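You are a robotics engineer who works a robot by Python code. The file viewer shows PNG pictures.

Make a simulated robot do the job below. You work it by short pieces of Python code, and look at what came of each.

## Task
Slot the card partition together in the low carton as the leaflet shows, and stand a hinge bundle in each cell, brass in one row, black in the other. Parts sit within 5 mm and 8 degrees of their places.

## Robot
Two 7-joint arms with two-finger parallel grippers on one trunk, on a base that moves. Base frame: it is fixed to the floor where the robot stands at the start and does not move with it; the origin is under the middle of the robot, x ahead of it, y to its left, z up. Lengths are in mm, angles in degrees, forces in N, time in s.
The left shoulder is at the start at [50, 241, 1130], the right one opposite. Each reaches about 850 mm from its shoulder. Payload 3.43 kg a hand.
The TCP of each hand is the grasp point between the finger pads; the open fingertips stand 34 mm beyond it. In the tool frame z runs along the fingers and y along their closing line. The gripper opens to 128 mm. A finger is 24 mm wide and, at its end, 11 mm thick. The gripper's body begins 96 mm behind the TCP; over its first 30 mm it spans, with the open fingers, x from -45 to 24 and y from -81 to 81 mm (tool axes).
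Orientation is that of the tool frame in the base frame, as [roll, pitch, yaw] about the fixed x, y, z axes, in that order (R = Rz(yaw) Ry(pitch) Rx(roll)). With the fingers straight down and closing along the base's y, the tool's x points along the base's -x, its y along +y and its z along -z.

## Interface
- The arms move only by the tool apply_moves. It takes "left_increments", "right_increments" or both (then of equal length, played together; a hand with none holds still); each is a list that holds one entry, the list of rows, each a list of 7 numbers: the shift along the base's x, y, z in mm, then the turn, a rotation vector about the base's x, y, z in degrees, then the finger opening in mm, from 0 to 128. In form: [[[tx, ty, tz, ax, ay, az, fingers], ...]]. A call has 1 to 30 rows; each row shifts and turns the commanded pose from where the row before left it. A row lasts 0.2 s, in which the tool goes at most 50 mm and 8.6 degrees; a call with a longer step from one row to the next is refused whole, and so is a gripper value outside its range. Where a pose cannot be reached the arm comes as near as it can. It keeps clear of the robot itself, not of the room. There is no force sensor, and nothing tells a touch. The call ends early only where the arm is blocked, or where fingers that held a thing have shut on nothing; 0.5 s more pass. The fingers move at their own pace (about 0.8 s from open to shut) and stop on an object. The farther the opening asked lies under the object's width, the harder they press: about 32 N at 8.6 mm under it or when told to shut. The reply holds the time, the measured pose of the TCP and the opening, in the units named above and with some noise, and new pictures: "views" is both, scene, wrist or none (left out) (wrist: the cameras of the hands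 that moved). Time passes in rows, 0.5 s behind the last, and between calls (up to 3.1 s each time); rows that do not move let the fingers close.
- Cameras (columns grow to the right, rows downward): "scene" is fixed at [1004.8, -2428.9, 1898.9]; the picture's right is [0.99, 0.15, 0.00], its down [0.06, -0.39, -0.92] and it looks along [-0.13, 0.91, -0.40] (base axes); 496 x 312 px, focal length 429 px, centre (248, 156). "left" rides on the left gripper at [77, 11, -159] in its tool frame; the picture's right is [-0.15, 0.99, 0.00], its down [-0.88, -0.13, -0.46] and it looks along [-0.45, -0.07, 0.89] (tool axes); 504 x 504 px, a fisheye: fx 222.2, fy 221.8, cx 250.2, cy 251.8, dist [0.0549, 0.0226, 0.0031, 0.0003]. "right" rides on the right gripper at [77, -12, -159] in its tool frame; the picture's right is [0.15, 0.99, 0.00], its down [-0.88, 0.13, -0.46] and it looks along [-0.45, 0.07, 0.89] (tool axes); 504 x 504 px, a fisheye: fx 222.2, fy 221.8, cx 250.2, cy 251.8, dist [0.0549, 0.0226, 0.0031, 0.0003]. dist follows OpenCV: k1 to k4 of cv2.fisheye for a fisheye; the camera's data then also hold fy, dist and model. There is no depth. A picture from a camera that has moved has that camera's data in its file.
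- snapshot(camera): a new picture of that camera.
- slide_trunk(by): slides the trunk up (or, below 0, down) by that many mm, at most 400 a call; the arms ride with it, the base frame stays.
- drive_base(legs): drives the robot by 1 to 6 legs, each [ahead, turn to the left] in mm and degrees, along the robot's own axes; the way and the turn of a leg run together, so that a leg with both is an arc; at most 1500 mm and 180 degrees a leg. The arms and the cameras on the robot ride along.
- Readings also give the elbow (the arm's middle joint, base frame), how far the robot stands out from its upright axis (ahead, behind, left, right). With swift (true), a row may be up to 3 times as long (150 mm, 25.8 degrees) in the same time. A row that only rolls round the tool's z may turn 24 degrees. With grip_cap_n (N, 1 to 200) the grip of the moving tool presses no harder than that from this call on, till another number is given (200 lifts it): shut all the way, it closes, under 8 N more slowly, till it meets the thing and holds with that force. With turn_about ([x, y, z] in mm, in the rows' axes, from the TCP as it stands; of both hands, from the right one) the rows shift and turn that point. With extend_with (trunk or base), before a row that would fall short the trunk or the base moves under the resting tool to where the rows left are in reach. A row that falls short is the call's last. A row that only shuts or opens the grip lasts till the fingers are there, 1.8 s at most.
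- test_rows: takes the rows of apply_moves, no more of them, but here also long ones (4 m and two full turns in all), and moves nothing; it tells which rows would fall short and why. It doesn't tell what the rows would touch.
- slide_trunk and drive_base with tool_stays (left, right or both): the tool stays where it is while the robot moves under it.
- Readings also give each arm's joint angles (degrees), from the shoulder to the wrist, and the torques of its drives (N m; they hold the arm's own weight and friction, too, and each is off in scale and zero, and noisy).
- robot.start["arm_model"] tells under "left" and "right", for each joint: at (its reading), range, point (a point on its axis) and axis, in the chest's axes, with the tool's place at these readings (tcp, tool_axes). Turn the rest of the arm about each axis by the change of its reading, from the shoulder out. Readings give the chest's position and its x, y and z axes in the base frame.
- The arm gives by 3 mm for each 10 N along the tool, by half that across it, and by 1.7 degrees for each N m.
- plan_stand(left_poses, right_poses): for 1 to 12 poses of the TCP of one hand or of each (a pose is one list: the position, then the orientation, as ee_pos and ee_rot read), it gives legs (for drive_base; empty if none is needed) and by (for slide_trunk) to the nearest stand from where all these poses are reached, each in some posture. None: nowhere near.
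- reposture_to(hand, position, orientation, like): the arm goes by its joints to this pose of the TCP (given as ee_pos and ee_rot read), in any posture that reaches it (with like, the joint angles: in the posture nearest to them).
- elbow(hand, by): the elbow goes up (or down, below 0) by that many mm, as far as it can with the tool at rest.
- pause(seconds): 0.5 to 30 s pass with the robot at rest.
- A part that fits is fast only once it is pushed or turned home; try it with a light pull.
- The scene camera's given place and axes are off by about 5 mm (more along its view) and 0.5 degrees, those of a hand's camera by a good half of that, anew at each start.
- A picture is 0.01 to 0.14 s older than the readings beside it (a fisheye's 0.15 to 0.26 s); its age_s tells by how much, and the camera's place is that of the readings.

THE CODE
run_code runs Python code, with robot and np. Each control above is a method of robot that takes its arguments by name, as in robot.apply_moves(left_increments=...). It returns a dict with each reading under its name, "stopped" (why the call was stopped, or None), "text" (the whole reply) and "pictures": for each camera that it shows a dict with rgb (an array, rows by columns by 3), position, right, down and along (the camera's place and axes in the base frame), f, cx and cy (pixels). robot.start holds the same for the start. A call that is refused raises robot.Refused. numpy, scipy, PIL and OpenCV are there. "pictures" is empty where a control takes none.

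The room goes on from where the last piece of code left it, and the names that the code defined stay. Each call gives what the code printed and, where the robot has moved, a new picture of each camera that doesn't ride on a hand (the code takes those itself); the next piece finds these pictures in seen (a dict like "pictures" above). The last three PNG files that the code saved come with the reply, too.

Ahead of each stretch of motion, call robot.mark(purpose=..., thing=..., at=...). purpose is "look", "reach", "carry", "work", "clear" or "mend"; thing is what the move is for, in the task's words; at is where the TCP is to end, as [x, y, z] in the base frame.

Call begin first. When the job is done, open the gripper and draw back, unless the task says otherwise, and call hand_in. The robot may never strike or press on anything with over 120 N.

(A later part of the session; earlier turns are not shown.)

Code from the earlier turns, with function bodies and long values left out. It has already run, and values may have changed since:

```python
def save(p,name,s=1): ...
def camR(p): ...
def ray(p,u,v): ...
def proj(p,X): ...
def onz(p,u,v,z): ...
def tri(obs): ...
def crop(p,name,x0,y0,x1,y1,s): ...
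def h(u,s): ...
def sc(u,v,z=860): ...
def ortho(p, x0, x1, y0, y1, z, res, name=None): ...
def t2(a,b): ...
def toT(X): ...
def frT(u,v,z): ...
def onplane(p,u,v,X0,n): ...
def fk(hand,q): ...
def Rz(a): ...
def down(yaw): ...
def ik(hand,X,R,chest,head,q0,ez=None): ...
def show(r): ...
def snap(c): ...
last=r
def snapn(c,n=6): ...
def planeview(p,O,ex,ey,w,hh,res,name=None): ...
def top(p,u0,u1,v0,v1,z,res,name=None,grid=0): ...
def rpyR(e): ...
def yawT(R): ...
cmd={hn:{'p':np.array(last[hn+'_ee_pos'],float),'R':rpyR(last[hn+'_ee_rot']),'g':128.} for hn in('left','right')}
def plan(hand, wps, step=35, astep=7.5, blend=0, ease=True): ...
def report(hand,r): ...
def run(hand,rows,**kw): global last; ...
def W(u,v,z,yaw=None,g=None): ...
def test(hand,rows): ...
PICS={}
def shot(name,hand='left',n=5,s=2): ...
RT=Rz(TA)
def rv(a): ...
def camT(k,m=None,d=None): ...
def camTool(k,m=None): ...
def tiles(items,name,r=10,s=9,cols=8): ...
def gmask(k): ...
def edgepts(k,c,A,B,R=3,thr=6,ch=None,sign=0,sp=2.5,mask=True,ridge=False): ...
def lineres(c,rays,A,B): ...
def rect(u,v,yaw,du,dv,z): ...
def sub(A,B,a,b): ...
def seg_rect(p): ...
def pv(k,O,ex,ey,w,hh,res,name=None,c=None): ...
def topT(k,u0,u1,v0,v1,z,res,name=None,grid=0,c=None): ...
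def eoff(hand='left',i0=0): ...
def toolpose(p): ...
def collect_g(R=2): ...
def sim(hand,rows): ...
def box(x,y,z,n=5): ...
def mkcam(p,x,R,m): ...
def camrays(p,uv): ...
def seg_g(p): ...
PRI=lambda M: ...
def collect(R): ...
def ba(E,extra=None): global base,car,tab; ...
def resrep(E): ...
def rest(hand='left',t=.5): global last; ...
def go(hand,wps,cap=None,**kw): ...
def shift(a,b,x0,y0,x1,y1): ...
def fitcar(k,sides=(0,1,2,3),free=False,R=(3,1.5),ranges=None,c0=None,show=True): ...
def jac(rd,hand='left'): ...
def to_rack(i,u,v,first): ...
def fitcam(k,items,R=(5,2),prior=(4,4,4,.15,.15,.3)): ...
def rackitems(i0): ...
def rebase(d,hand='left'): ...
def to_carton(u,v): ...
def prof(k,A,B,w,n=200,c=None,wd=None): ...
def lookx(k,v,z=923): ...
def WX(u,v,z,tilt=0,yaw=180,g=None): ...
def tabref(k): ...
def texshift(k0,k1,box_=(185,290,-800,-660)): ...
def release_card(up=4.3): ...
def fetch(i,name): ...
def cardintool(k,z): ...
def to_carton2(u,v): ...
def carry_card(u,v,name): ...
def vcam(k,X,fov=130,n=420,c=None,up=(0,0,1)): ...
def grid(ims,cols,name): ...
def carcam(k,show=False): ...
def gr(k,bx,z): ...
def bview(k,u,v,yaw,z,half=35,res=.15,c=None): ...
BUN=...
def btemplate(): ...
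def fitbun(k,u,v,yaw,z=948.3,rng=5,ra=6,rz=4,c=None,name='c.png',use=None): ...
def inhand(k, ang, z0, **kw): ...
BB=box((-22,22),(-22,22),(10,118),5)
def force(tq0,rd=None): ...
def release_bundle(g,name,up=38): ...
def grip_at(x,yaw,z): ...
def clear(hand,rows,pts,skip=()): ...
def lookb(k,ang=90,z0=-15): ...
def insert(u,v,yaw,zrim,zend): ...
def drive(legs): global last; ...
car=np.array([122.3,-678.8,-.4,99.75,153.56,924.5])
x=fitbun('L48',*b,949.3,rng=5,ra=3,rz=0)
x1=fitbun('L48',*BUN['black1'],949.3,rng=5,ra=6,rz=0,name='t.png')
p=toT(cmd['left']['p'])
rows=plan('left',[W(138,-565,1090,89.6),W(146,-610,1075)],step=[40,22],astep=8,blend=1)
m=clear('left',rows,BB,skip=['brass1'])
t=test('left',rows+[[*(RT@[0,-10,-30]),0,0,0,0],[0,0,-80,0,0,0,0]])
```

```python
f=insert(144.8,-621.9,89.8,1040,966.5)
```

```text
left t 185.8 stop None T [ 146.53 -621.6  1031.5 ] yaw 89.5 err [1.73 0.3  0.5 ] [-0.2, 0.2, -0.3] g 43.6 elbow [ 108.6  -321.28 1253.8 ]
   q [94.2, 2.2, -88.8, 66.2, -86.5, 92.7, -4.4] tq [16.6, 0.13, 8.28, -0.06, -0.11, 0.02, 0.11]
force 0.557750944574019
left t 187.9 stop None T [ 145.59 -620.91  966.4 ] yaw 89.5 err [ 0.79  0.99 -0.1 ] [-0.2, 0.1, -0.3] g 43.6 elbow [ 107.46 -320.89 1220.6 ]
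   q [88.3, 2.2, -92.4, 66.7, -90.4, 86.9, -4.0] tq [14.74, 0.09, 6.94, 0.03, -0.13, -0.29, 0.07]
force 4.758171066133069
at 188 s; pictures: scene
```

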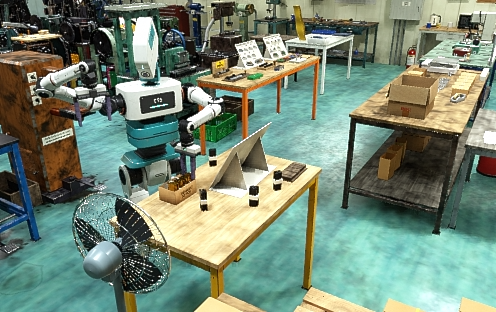

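```python
release_bundle(56,'fourth brass hinge bundle')
b=BUN['black1']
rows=plan('left',[W(135,-590,1022,86,56),W(b[0]+6,b[1]-22,1022,b[2]+2,56),W(b[0],b[1],1002,b[2],56),W(b[0],b[1],963,b[2],56)],step=[25,40,22,15],blend=1)
m=clear('left',rows,np.zeros((1,3)),skip=['black1']); t=test('left',rows)
assert m>18 and 'every row' in t['text']
robot.mark(purpose='reach',thing='first black hinge bundle',at=frT(b[0],b[1],963).round().tolist())
run('left',rows); rest(); shot('L51',s=0); x=fitbun('L51',*b,949.3,rng=5,ra=3,rz=3)
```

```text
left t 190.7 stop None T [ 146.22 -620.87 1002.8 ] yaw 89.5 err [ 1.42  1.03 -1.7 ] [-0.2, 0.1, -0.3] g 55.8 elbow [ 108.17 -323.63 1237.4 ]
   q [91.5, 2.2, -90.4, 66.6, -88.2, 90.1, -4.2] tq [13.7, -0.03, 6.66, 0.12, -0.12, -0.13, 0.15]
rows 14 {'leaf': 96}
every row is in reach
left t 193.9 stop None T [  57.19 -293.24  964.3 ] yaw 43.7 err [2.6  0.25 1.3 ] [0.22, 0.49, -0.29] g 55.8 elbow [  56.98    6.82 1216.4 ]
   q [85.5, 66.9, -92.0, 138.3, -95.5, 87.4, -42.7] tq [6.39, 0.19, 5.52, 0.76, -0.11, -0.07, 0.19]
left t 194.4 stop None T [  57.19 -293.24  964.2 ] yaw 43.6 err [2.6  0.25 1.2 ] [0.15, 0.28, -0.39] g 55.8 elbow [  56.98    6.82 1216.4 ]
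   q [85.5, 66.9, -92.0, 138.4, -95.5, 87.4, -42.7] tq [6.31, 1.02, 5.65, 0.82, -0.07, -0.04, 0.16]
L51 bundle [  52.61 -297.58   44.06  947.95] score 0.75
at 194 s; pictures: scene, c.png
```

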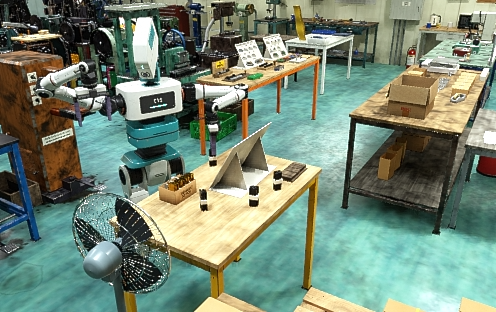

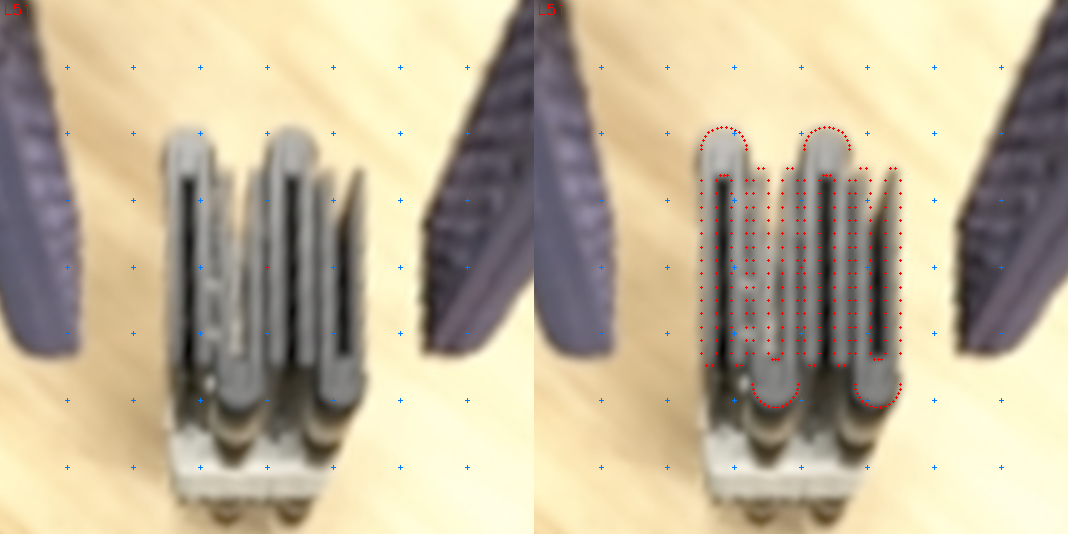

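```python
grip_at(x,x[2],963)
assert 30<last['left_gripper_width']<34
robot.mark(purpose='carry',thing='first black hinge bundle into the near left cell',at=frT(93.4,-622.5,967).round().tolist())
p=toT(cmd['left']['p'])
rows=plan('left',[W(p[0],p[1],1000),W(72,-360,1085,34),W(88,-600,1085,1),W(93.3,-622.5,1066,0),W(93.3,-622.5,1044,0)],step=[18,34,42,18,8],astep=8,blend=1.)
m=clear('left',rows,BB,skip=['black1']); t=test('left',rows+[[0,0,-80,0,0,0,0]])
assert m>20 and 'every row' in t['text']
run('left',rows); rest(); del BUN['black1']; par,ih=lookb('L52',0)
```

```text
left t 195.8 stop None T [  54.81 -296.09  962.3 ] yaw 43.6 err [ 2.19  1.5  -0.7 ] [0.08, 0.35, -0.46] g 31.9 elbow [  62.12    5.93 1213.7 ]
   q [85.3, 65.9, -92.1, 138.3, -95.8, 87.4, -41.9] tq [6.68, 0.46, 5.85, 0.85, -0.12, -0.16, 0.16]
rows 17 {}
every row is in reach
left t 200.2 stop None T [  95.76 -622.79 1044.2 ] yaw -0.3 err [ 2.46 -0.29  0.2 ] [0.2, 0.2, -0.3] g 31.9 elbow [ 105.82 -325.26 1257.2 ]
   q [95.1, 1.7, -87.3, 75.2, -85.6, 94.3, -84.5] tq [15.83, 0.09, 9.16, -0.3, -0.01, 0.04, 0.13]
left t 200.7 stop None T [  95.66 -622.83 1044.2 ] yaw -0.3 err [ 2.36 -0.33  0.2 ] [0.2, 0.2, -0.3] g 31.9 elbow [ 105.82 -325.26 1257.2 ]
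   q [95.1, 1.7, -87.3, 75.2, -85.6, 94.3, -84.5] tq [15.41, 0.69, 8.94, -0.27, -0.09, -0.01, 0.15]
L52 carton [ 118.09 -679.96    0.18   99.75  153.56  928.2 ] [(0, 11, -0.05), (1, 9, 0.27), (2, 27, 0.06), (3, 54, 0.03)]
L52 bundle [ -0.15   0.25   0.24 -15.  ] score 0.61
cam [  17.44 -613.12 1198.85] tcp [  93.3 -622.5 1044. ]
at 201 s; pictures: scene, c.png, t.png
```

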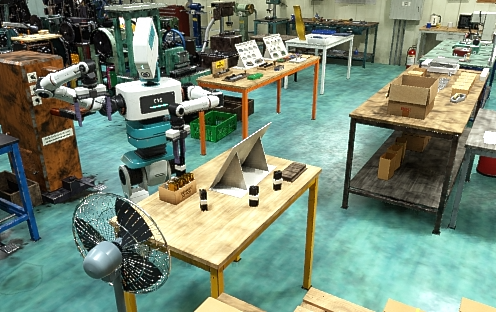

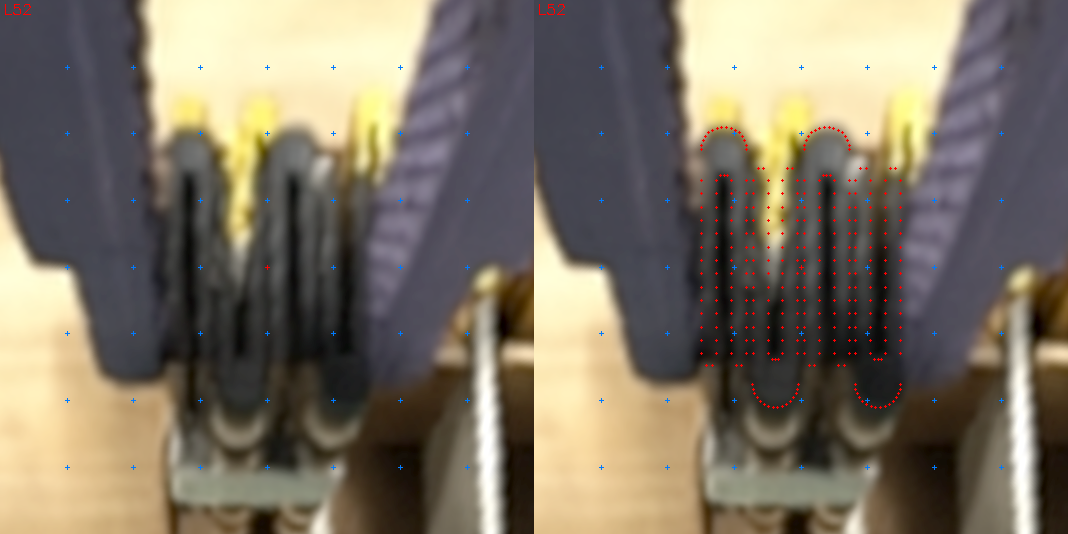

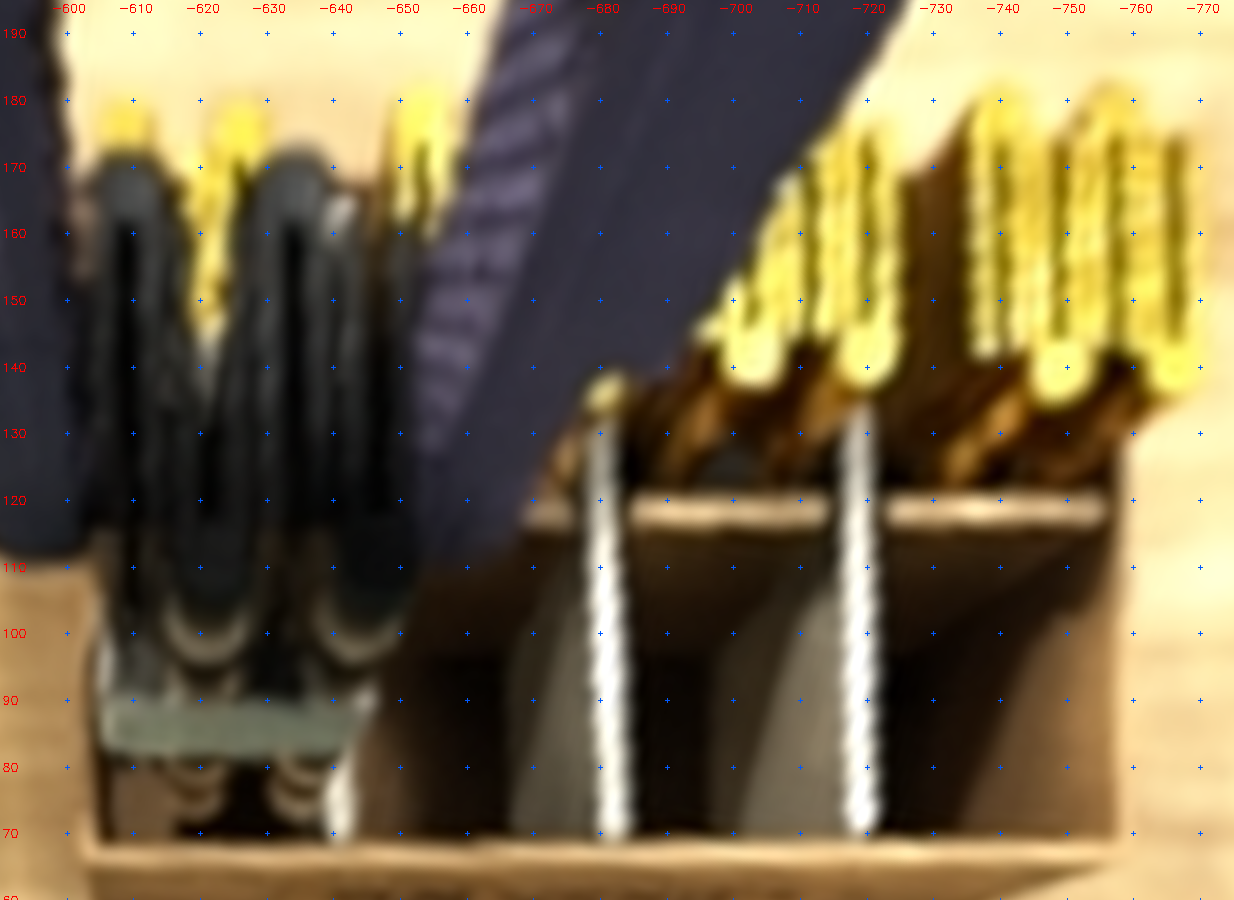

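```python
f=insert(92.9,-622.0,0.,1040.5,967)
```

```text
left t 202.2 stop None T [  97.15 -621.45 1030.6 ] yaw -0.3 err [ 4.25  0.55 -0.9 ] [0.2, 0.2, -0.3] g 31.9 elbow [ 108.46 -320.69 1250.1 ]
   q [93.9, 2.2, -88.1, 75.9, -86.5, 93.1, -84.4] tq [15.29, 0.89, 9.03, -0.1, -0.11, -0.08, 0.14]
force 0.07888023397574322
left t 204.3 stop None T [  94.88 -621.21  967.5 ] yaw -0.3 err [1.98 0.79 0.5 ] [0.2, 0.1, -0.3] g 31.9 elbow [ 109.7  -321.58 1217.1 ]
   q [88.2, 2.2, -92.3, 76.5, -91.1, 87.5, -84.0] tq [15.33, -0.69, 8.64, 0.35, -0.07, 0.0, 0.21]
force 0.4142543040998019
at 204 s; pictures: scene
```

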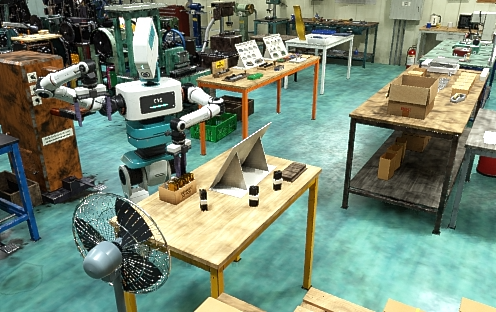

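```python
tq0=last['left_joint torques']; go('left',[W(92.9,-622.0,964.2)],step=3); print(force(tq0))
release_bundle(44,'first black hinge bundle',up=55)
b=BUN['black4']
robot.mark(purpose='reach',thing='second black hinge bundle',at=frT(b[0],b[1],963).round().tolist())
drive([[116,-14]]); shot('L53'); par=fitcar('L53',sides=(2,3),R=(6,2)); topT('L53',60,195,-775,-590,924.5,.15,'t.png',10);
```

```text
left t 204.6 stop None T [  94.58 -621.01  967.5 ] yaw -0.3 err [1.68 0.99 3.3 ] [0.1, -0.0, -0.3] g 31.9 elbow [ 109.13 -320.73 1216.4 ]
   q [88.1, 2.4, -92.3, 76.7, -91.2, 87.3, -83.9] tq [11.8, -0.09, 6.73, 0.68, 0.11, -0.02, 0.11]
7.760030656843761
left t 207.0 stop None T [  94.12 -621.74 1019.  ] yaw -0.3 err [ 1.22  0.26 -0.2 ] [0.1, 0.1, -0.3] g 43.5 elbow [ 107.22 -321.1  1242.6 ]
   q [92.8, 2.4, -88.9, 76.7, -87.5, 91.9, -83.9] tq [12.77, -0.04, 7.13, -0.04, -0.13, -0.09, 0.12]
None [  74.2 -196.9  -44.7] [143.8, -285.6, -59.2]
base [-214.84 -460.48    0.  ] -36.5
left t 209.1 stop None T [ 126.52 -770.45 1018.4 ] yaw -14.5 err [ 1.99  1.57 -0.8 ] [0.12, 0.07, -0.0] g 43.5 elbow [ 216.63 -477.71 1243.9 ]
   q [92.8, 2.4, -88.9, 76.6, -87.5, 91.9, -83.9] tq [12.95, 0.36, 7.0, 0.1, -0.08, 0.0, 0.15]
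right t 209.1 stop None T [-240.79 -897.01 1249.9 ] yaw -36.3 err [ 5.34  2.02 -0.4 ] [0.14, 0.02, 0.3] g 128.0 elbow [-515.95 -878.24 1363.  ]
   q [25.5, 116.1, 15.8, 118.8, 134.7, -111.4, 35.3] tq [3.15, 8.04, 3.65, -4.12, -0.01, -0.06, 0.07]
L53 carton [ 117.78 -684.75   -0.     99.75  153.56  924.5 ] [(2, 20, 0.05), (3, 61, 0.0)]
at 209 s; pictures: scene, L53.png, t.png
```

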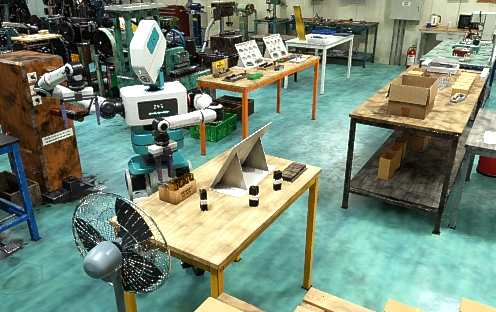

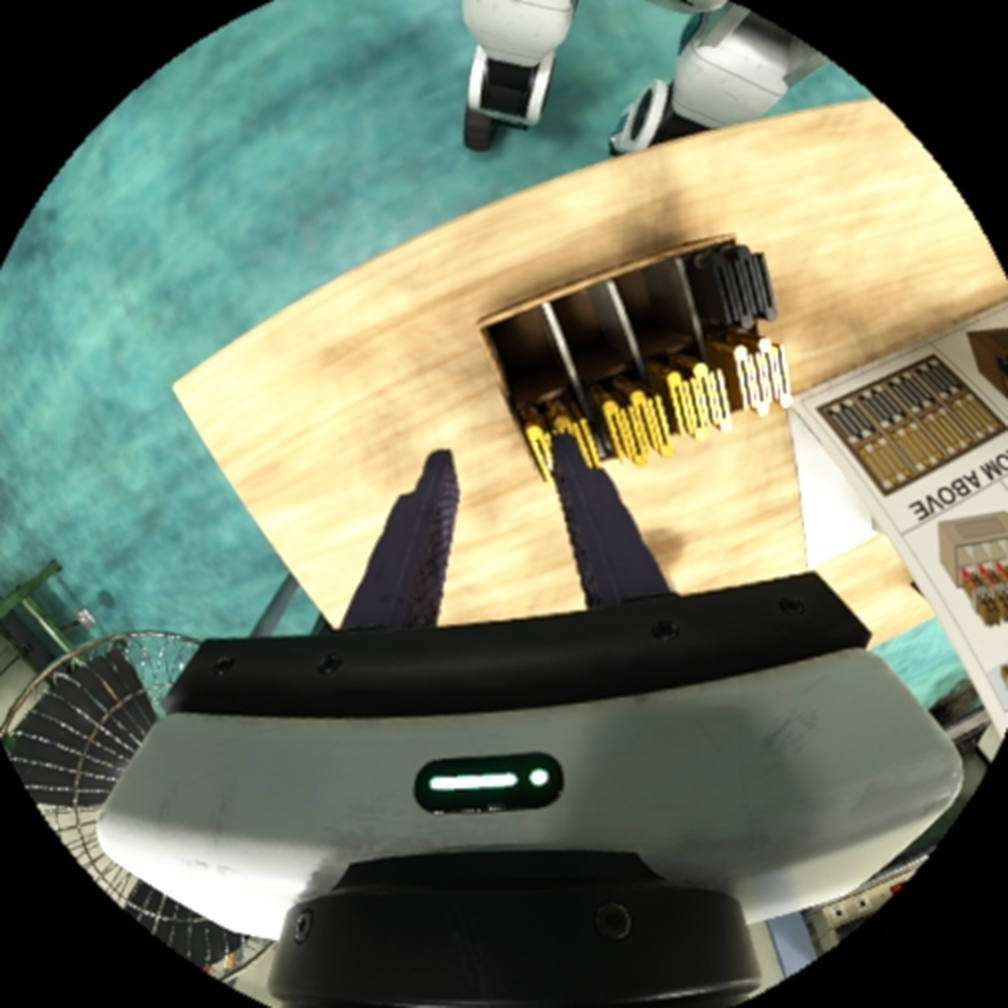

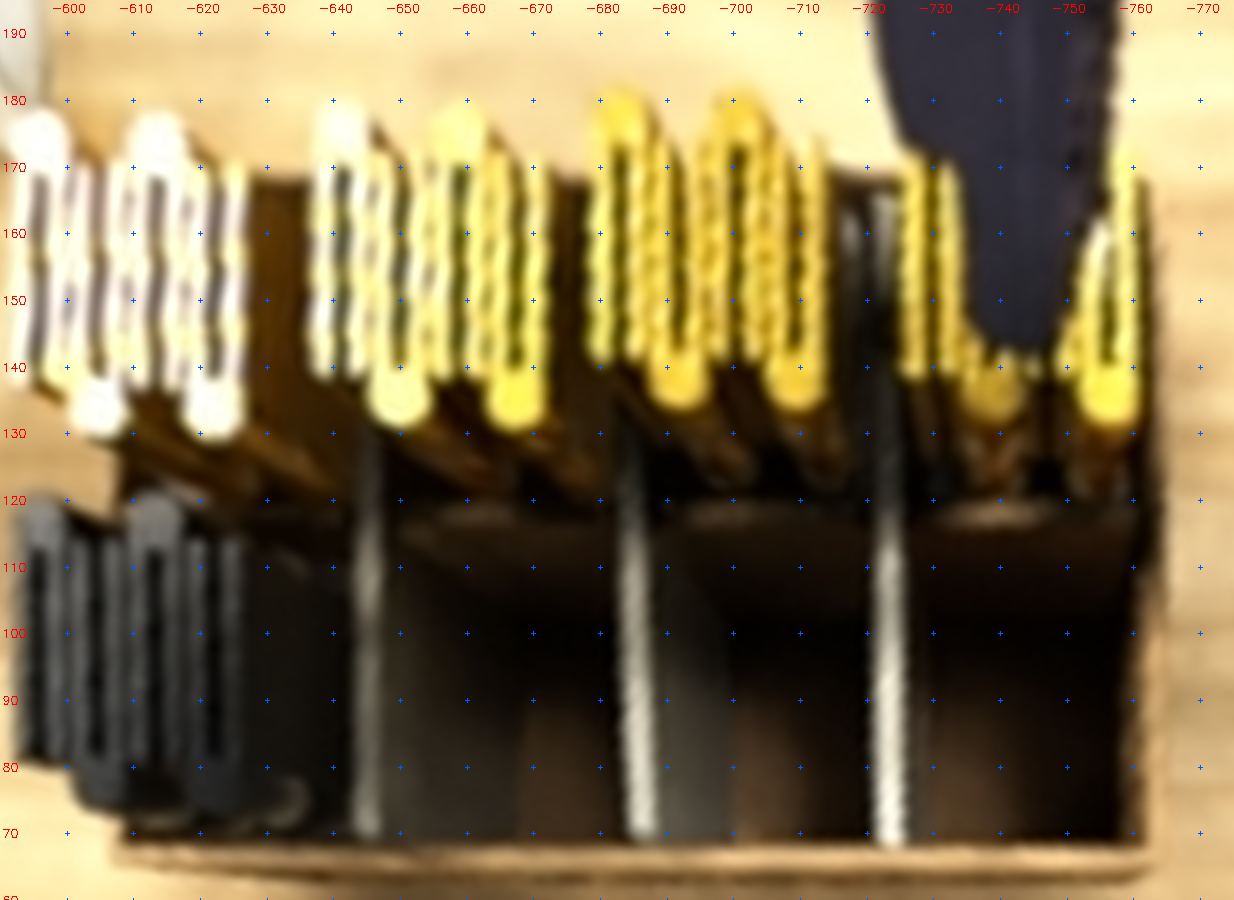

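```python
rebase(np.r_[car[:2]-par[:2],0])
x=fitbun('L32',*BUN['black4'],948.3,rng=3,ra=3,rz=0,name=None); BUN['black4']=tuple(x[:3]); b=BUN['black4']
carcam('L39'); PICS['L39']['d']=np.zeros(6); x=fitbun('L35',*BUN['black3'],948.3,rng=6,ra=6,rz=0)
rows=plan('left',[W(270,-630,1175,15,50),W(450,-410,1205,48,56),W(b[0],b[1],1130,b[2],56),W(b[0],b[1],1020,b[2],56)],step=[42,44,40,30],blend=1.5)
m=clear('left',rows+[[0,0,-57,0,0,0,56]],np.zeros((1,3)),skip=['black4']); t=test('left',rows+[[0,0,-57,0,0,0,56]])
assert m>22 and 'every row' in t['text']
run('left',rows)
assert toT(last['left_elbow'])[2]>1225
go('left',[W(b[0],b[1],963)],step=15); rest(); shot('L54',s=0); x=fitbun('L54',*b,948.3,rng=6,ra=3,rz=3,name='t.png')
```

```text
L32 bundle [ 507.21 -358.89   55.77  948.3 ] score 1.07
L35 bundle [ 488.84 -562.16   16.76  948.3 ] score 0.80
rows 21 {'leaf': 36}
every row is in reach
left t 214.0 stop None T [ 504.76 -362.16 1020.  ] yaw 55.4 err [-2.45 -3.27  0.  ] [0.2, 0.11, -0.37] g 55.8 elbow [ 259.46 -188.8  1256.9 ]
   q [101.2, 59.3, -103.8, 62.8, -83.1, 89.2, -85.5] tq [11.6, -1.59, 6.31, -0.21, -0.1, -0.11, 0.2]
left t 215.4 stop None T [ 504.75 -362.93  960.5 ] yaw 55.4 err [-2.46 -4.03 -2.5 ] [0.2, 0.11, -0.37] g 55.8 elbow [ 263.78 -192.41 1242.1 ]
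   q [96.4, 58.7, -107.5, 62.6, -81.5, 81.1, -85.6] tq [11.22, -0.73, 6.33, -0.36, -0.16, -0.12, 0.2]
left t 215.9 stop None T [ 504.68 -362.74  960.8 ] yaw 55.4 err [-2.53 -3.85 -2.2 ] [0.2, 0.11, -0.37] g 55.8 elbow [ 263.78 -192.41 1242.1 ]
   q [96.4, 58.8, -107.5, 62.7, -81.5, 81.1, -85.6] tq [11.81, -0.74, 6.29, -0.58, -0.09, -0.01, 0.16]
L54 bundle [ 510.63 -356.62   55.4   950.97] score 0.86
at 216 s; pictures: scene, c.png, t.png
```

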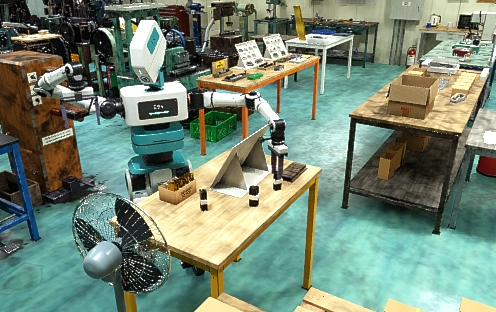

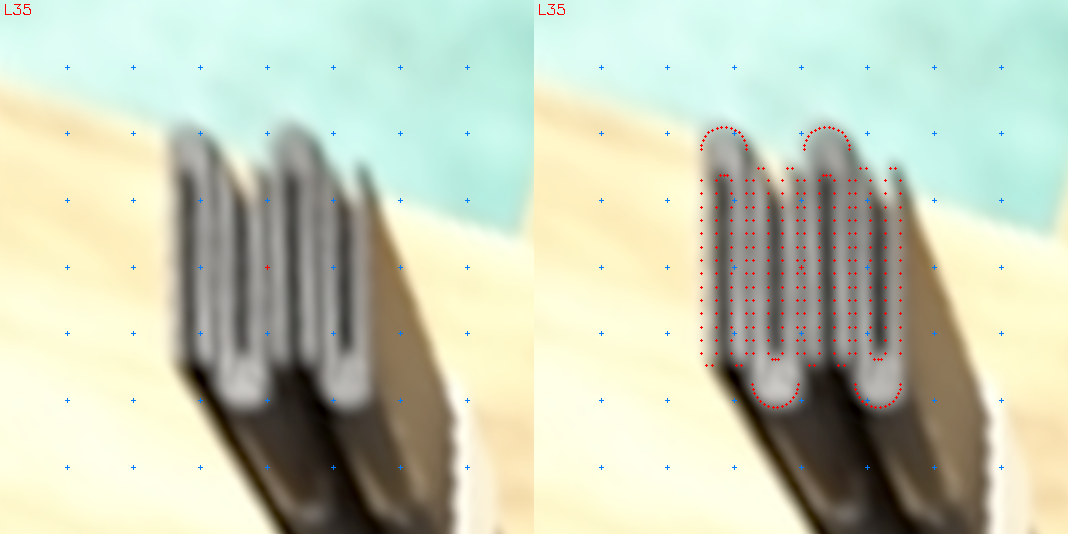

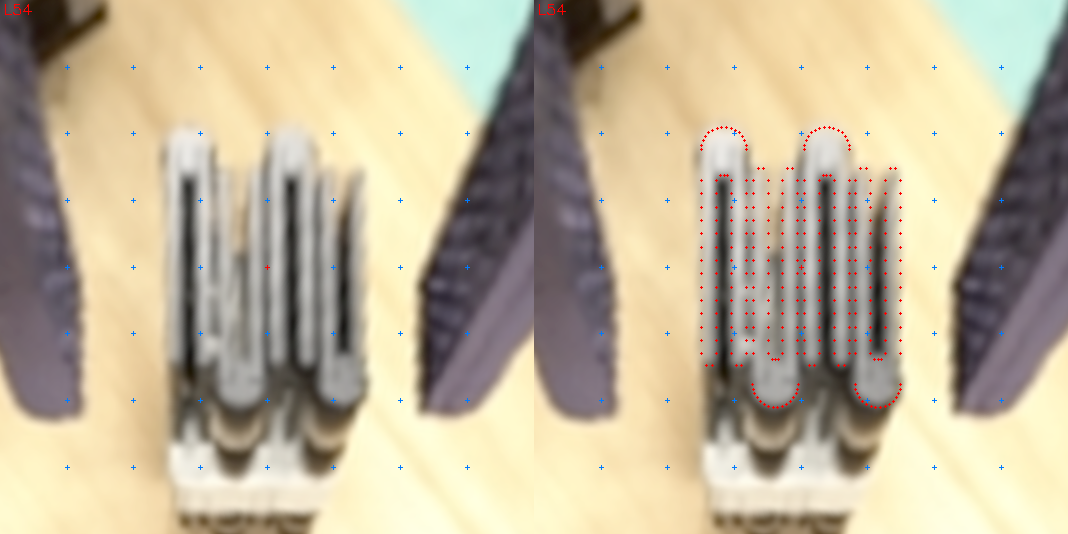

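```python
BUN['black3']=(488.8,-562.2,16.8)
x3=fitbun('L54',*BUN['black3'],x[3],rng=5,ra=3,rz=0,name=None)
grip_at(x,x[2],965.5)
assert 30<last['left_gripper_width']<34
robot.mark(purpose='carry',thing='second black hinge bundle into the near row',at=frT(97,-698.5,967).round().tolist())
p=toT(cmd['left']['p'])
rows=plan('left',[W(p[0],p[1],1005),W(495,-420,1100,50),W(410,-620,1110,30),W(115,-693,1095,0),W(97,-698.5,1075,-.6),W(97,-698.5,1045,-.6)],step=[18,34,42,42,18,9],astep=8,blend=1.2)
m=clear('left',rows,BB,skip=['black4']); t=test('left',rows+[[0,0,-80,0,0,0,0]])
assert m>20 and 'every row' in t['text']
run('left',rows); rest(); del BUN['black4']; par,ih=lookb('L55',0)
```

```text
L54 bundle [ 494.54 -559.17   17.8   950.98] score 1.04
left t 217.5 stop None T [ 507.7  -361.15  964.4 ] yaw 55.4 err [-2.93 -4.53 -1.1 ] [0.2, 0.11, -0.0] g 31.3 elbow [ 264.26 -193.29 1239.7 ]
   q [96.6, 58.6, -107.3, 61.6, -81.4, 81.7, -86.4] tq [11.23, -0.61, 6.08, -0.34, 0.02, 0.21, 0.16]
rows 24 {'leaf': 30, 'black2': 36, 'black3': 35}
every row is in reach
left t 222.7 stop None T [  95.15 -702.71 1044.4 ] yaw -0.7 err [-1.85 -4.21 -0.6 ] [-0.0, -0.1, -0.1] g 31.3 elbow [ 236.63 -435.08 1308.2 ]
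   q [105.4, 11.3, -97.2, 98.0, -75.6, 84.0, -59.4] tq [13.95, 1.27, 9.17, -1.78, -0.02, -0.03, 0.13]
left t 223.2 stop None T [  95.24 -702.68 1044.8 ] yaw -0.7 err [-1.76 -4.18 -0.2 ] [-0.0, -0.1, -0.1] g 31.3 elbow [ 236.63 -435.08 1308.2 ]
   q [105.4, 11.3, -97.1, 98.0, -75.5, 84.0, -59.5] tq [13.87, 1.94, 9.12, -1.46, -0.08, -0.04, 0.17]
L55 carton [ 122.37 -678.51    0.42   99.75  153.56  925.66] [(0, 9, 0.27), (1, 5, -0.8), (2, 14, 0.01), (3, 54, -0.02)]
L55 bundle [ -0.32   0.42  -0.1  -15.  ] score 0.62
cam [  21.24 -688.33 1199.85] tcp [  97.  -698.5 1045. ]
at 223 s; pictures: scene, c.png, t.png
```

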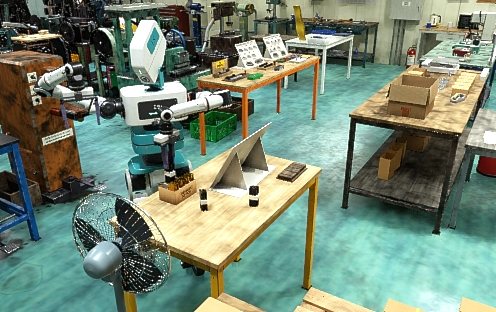

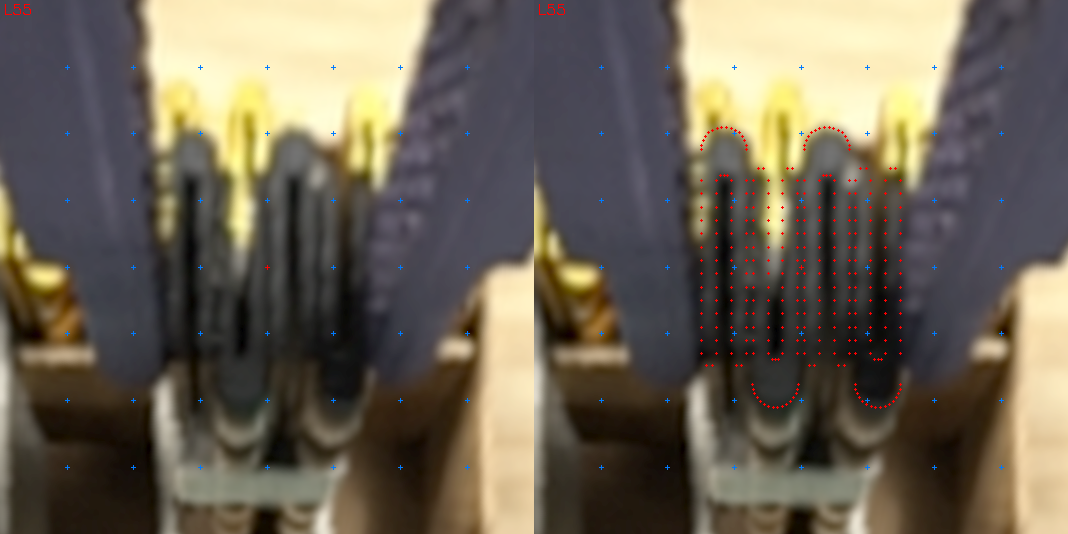

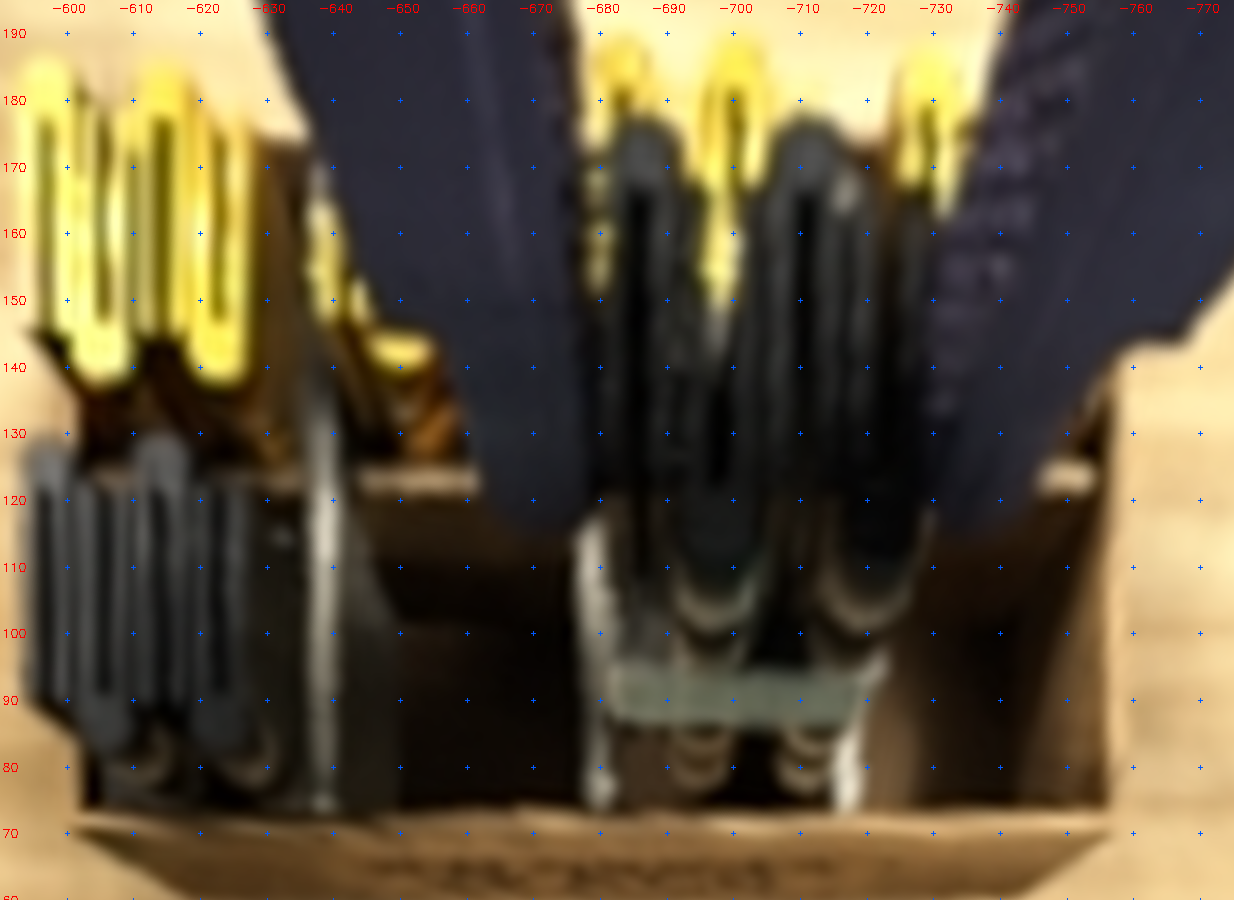

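```python
f=insert(97.5,-698.4,-.7,1038.5,965.5)
```

```text
left t 224.9 stop None T [  95.85 -701.01 1029.7 ] yaw -0.7 err [-1.65 -2.61  0.2 ] [-0.0, -0.1, -0.0] g 31.3 elbow [ 235.56 -435.64 1300.3 ]
   q [104.0, 11.4, -98.3, 98.5, -77.2, 82.7, -59.1] tq [13.39, 0.78, 8.96, -1.41, -0.11, -0.08, 0.17]
force 1.299223591290612
left t 227.1 stop None T [  93.75 -700.92  969.9 ] yaw -0.7 err [-3.75 -2.52  4.4 ] [0.1, -0.1, 0.0] g 31.3 elbow [ 237.05 -445.42 1266.7 ]
   q [98.2, 10.4, -103.0, 98.8, -83.6, 77.5, -57.7] tq [10.87, 1.51, 6.36, -0.55, -0.4, -0.01, 0.07]
force 8.941353478933653
at 227 s; pictures: scene
```

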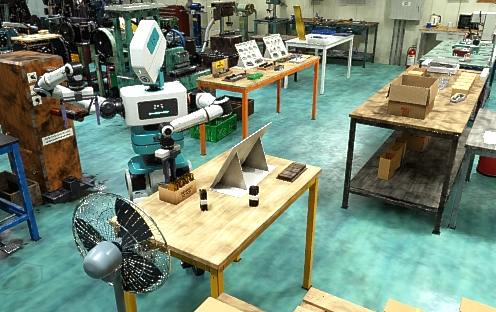

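```python
release_bundle(44,'second black hinge bundle',up=45)
b=(492.5,-560,17.3)
rows=plan('left',[W(130,-695,1030,0,50),W(420,-640,1050,14,56),W(b[0],b[1],1020,b[2],56),W(b[0],b[1],977,b[2],56)],step=[28,42,32,14],blend=1.2)
m=clear('left',rows,np.zeros((1,3)),skip=['black3']); t=test('left',rows)
assert m>22 and 'every row' in t['text']
robot.mark(purpose='reach',thing='third black hinge bundle',at=frT(b[0],b[1],977).round().tolist())
run('left',rows); rest(); shot('L56'); x=fitbun('L56',*b,950,rng=5,ra=3,rz=3)
```

```text
left t 229.2 stop None T [  95.96 -700.75 1010.1 ] yaw -0.7 err [-1.54 -2.35 -0.4 ] [-0.0, -0.1, -0.0] g 43.7 elbow [ 236.28 -438.92 1291.4 ]
   q [102.4, 11.2, -100.1, 99.0, -79.0, 80.7, -58.7] tq [11.99, 0.57, 7.5, -0.94, 0.01, 0.06, 0.11]
rows 16 {'leaf': 22, 'black2': 54}
every row is in reach
Traceback (most recent call last):
  File "code87", line 6, in <module>
    assert m>22 and 'every row' in t['text']
           ^^^^^^^^^^^^^^^^^^^^^^^^^^^^^^^^^
AssertionError
at 229 s; pictures: scene
```

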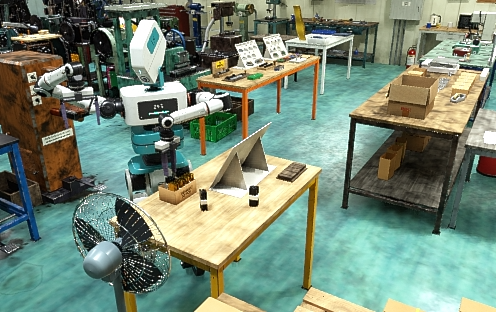

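```python
robot.mark(purpose='reach',thing='third black hinge bundle',at=frT(b[0],b[1],977).round().tolist())
run('left',rows); rest(); shot('L56'); x=fitbun('L56',*b,950,rng=5,ra=3,rz=3)
```

```text
left t 232.9 stop None T [ 491.93 -563.4   978.  ] yaw 17.4 err [-0.57 -3.4   1.  ] [-0.07, -0.13, 0.1] g 56.8 elbow [ 272.84 -356.31 1234.8 ]
   q [92.1, 27.9, -100.6, 39.5, -81.5, 85.3, -115.4] tq [14.95, -0.62, 4.85, -0.89, -0.08, -0.08, 0.11]
left t 233.4 stop None T [ 491.87 -563.54  977.9 ] yaw 17.4 err [-0.63 -3.54  0.9 ] [-0.07, -0.13, 0.1] g 56.8 elbow [ 271.09 -358.34 1234.1 ]
   q [92.1, 27.9, -100.6, 39.5, -81.4, 85.3, -115.4] tq [15.51, -0.3, 4.88, -0.59, -0.1, -0.01, 0.15]
L56 bundle [ 492.9  -559.95   17.51  948.44] score 0.68
at 233 s; pictures: scene, L56.png, c.png
```

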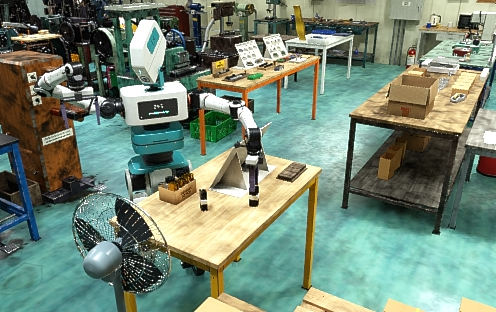

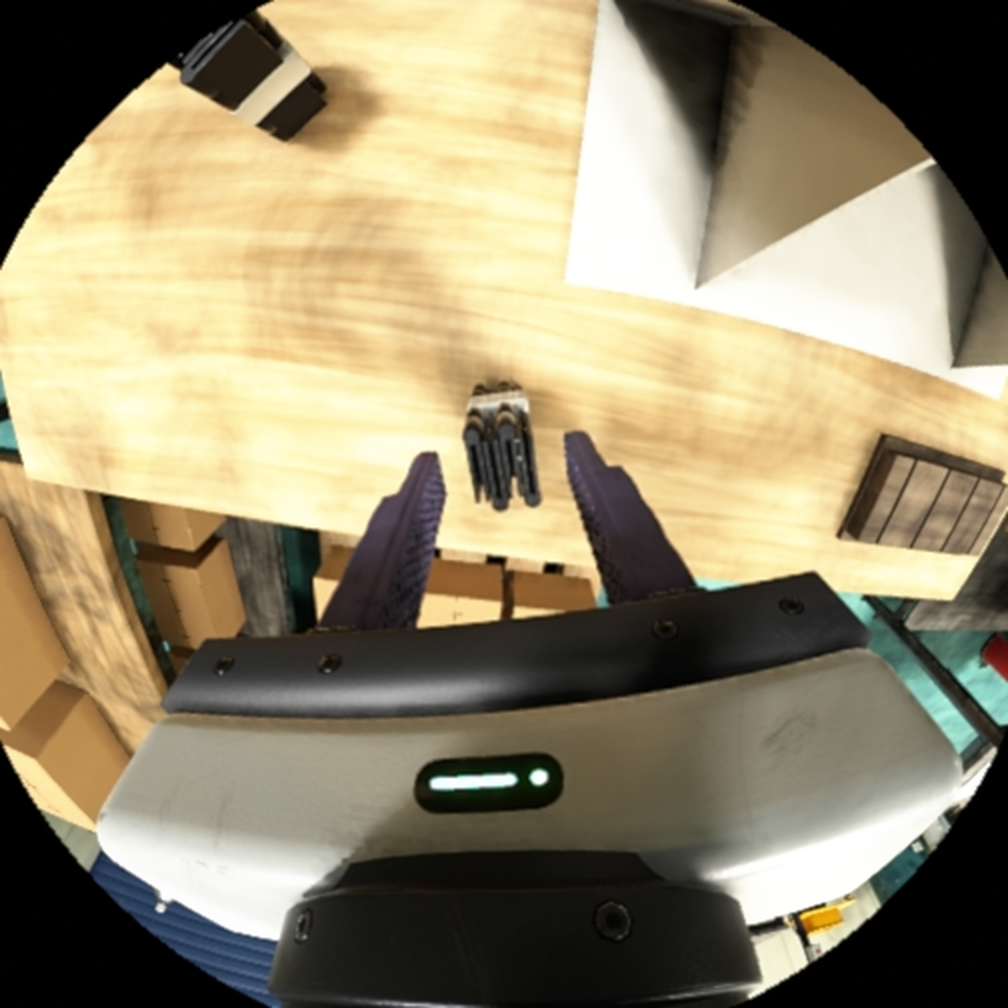

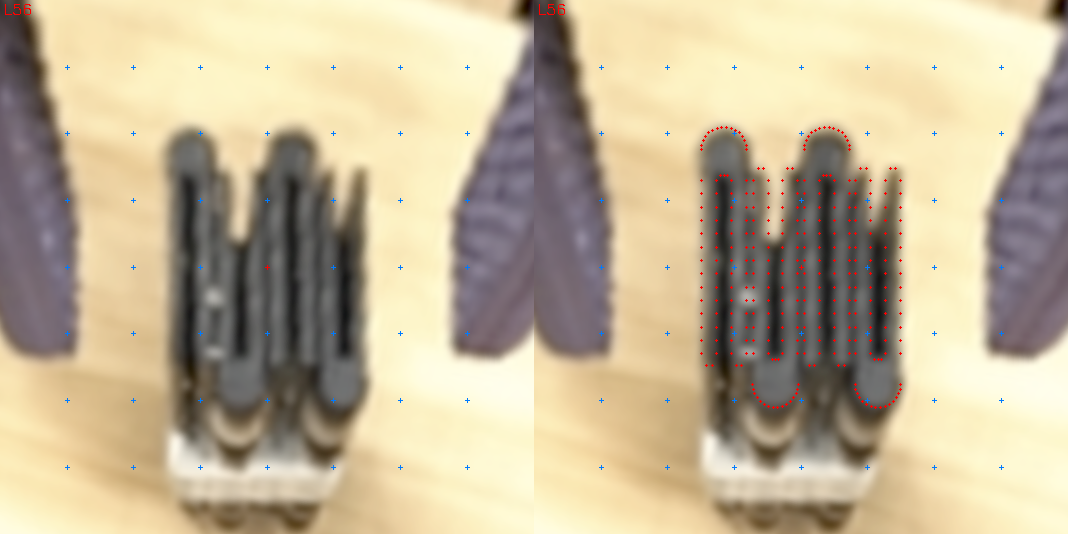

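```python
grip_at(x,x[2],973.8)
assert 29<last['left_gripper_width']<34
robot.mark(purpose='carry',thing='third black hinge bundle into the near row',at=frT(97,-659,988).round().tolist())
p=toT(cmd['left']['p'])
go('left',[W(p[0],p[1],990)],step=8); shot('L57',s=0); ih,c=inhand('L57',0,-26,rng=3,ra=3,rz=3)
```

```text
left t 235.2 stop None T [ 490.66 -564.26  974.1 ] yaw 17.3 err [-2.24 -4.31  0.3 ] [0.0, 0.0, -0.21] g 31.7 elbow [ 273.33 -358.27 1234.8 ]
   q [91.7, 27.8, -100.6, 39.2, -81.5, 85.0, -115.5] tq [16.7, 0.32, 5.09, -0.82, -0.19, 0.03, 0.15]
left t 236.3 stop None T [ 490.73 -563.14  989.1 ] yaw 17.4 err [-2.17 -3.2  -0.9 ] [0.0, 0.0, -0.11] g 31.7 elbow [ 274.42 -356.73 1242.9 ]
   q [93.3, 28.3, -100.4, 40.1, -81.4, 86.6, -115.2] tq [18.91, 0.13, 6.31, -0.47, -0.05, -0.05, 0.12]
L57 bundle [ -1.26   0.48   0.29 -22.4 ] score 0.66
at 236 s; pictures: scene, c.png
```

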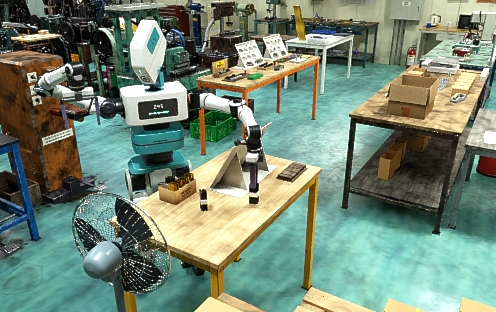

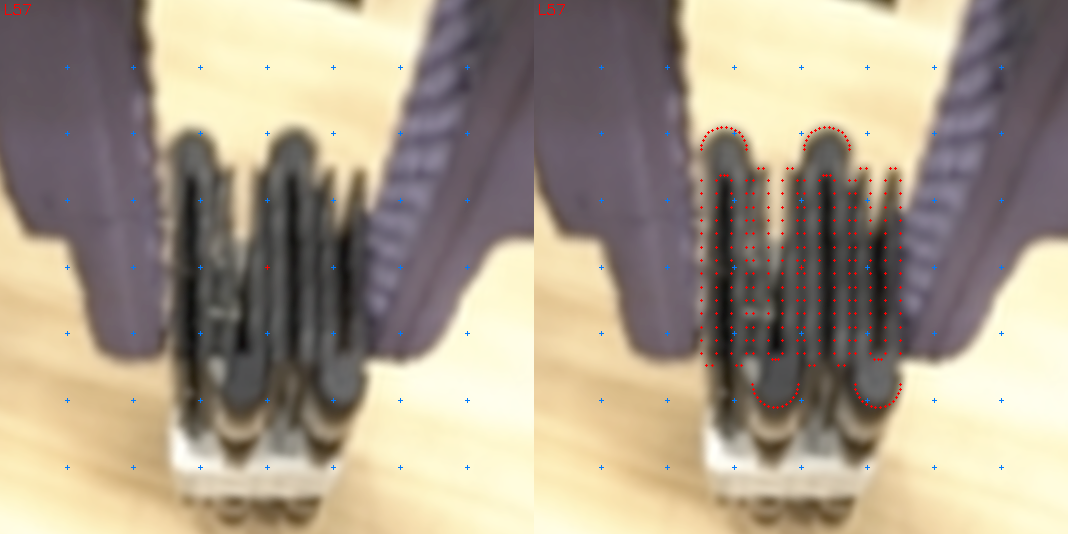

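```python
BB2=box((-22,22),(-22,22),(20,128),5)
p=toT(cmd['left']['p'])
rows=plan('left',[W(480,-585,1060,16),W(390,-640,1108,12),W(115,-659,1105,0),W(97.3,-659,1088,-.4),W(97.3,-659,1055,-.4)],step=[20,30,34,16,9],astep=8,blend=1.2)
m=clear('left',rows,BB2,skip=['black3']); t=test('left',rows+[[0,0,-70,0,0,0,0]])
assert m>20 and 'every row' in t['text']
run('left',rows); rest(); del BUN['black3']; par,ih=lookb('L58',0,-25)
```

```text
rows 22 {'leaf': 23, 'black2': 34}
every row is in reach
left t 241.2 stop None T [  93.83 -663.27 1054.1 ] yaw -0.5 err [-3.47 -4.27 -0.9 ] [0.2, 0.3, -0.1] g 31.7 elbow [ 246.36 -402.62 1321.8 ]
   q [108.6, 17.3, -97.8, 106.8, -73.3, 83.1, -57.0] tq [12.48, 1.43, 8.81, -2.09, -0.04, 0.03, 0.12]
left t 241.7 stop None T [  94.24 -663.21 1054.2 ] yaw -0.5 err [-3.06 -4.21 -0.8 ] [0.2, 0.3, -0.1] g 31.7 elbow [ 246.36 -402.62 1321.8 ]
   q [108.5, 17.4, -97.8, 106.7, -73.3, 83.1, -57.1] tq [12.81, 1.68, 8.78, -1.8, -0.07, -0.03, 0.15]
L58 carton [ 122.4  -676.17    0.43   99.75  153.56  930.58] [(0, 17, -0.31), (1, 8, 0.53), (2, 20, -0.05), (3, 50, 0.04)]
L58 bundle [ -0.12   0.15   0.48 -25.  ] score 0.54
cam [  21.5  -649.09 1209.85] tcp [  97.3 -659.  1055. ]
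at 242 s; pictures: scene, c.png, t.png
```

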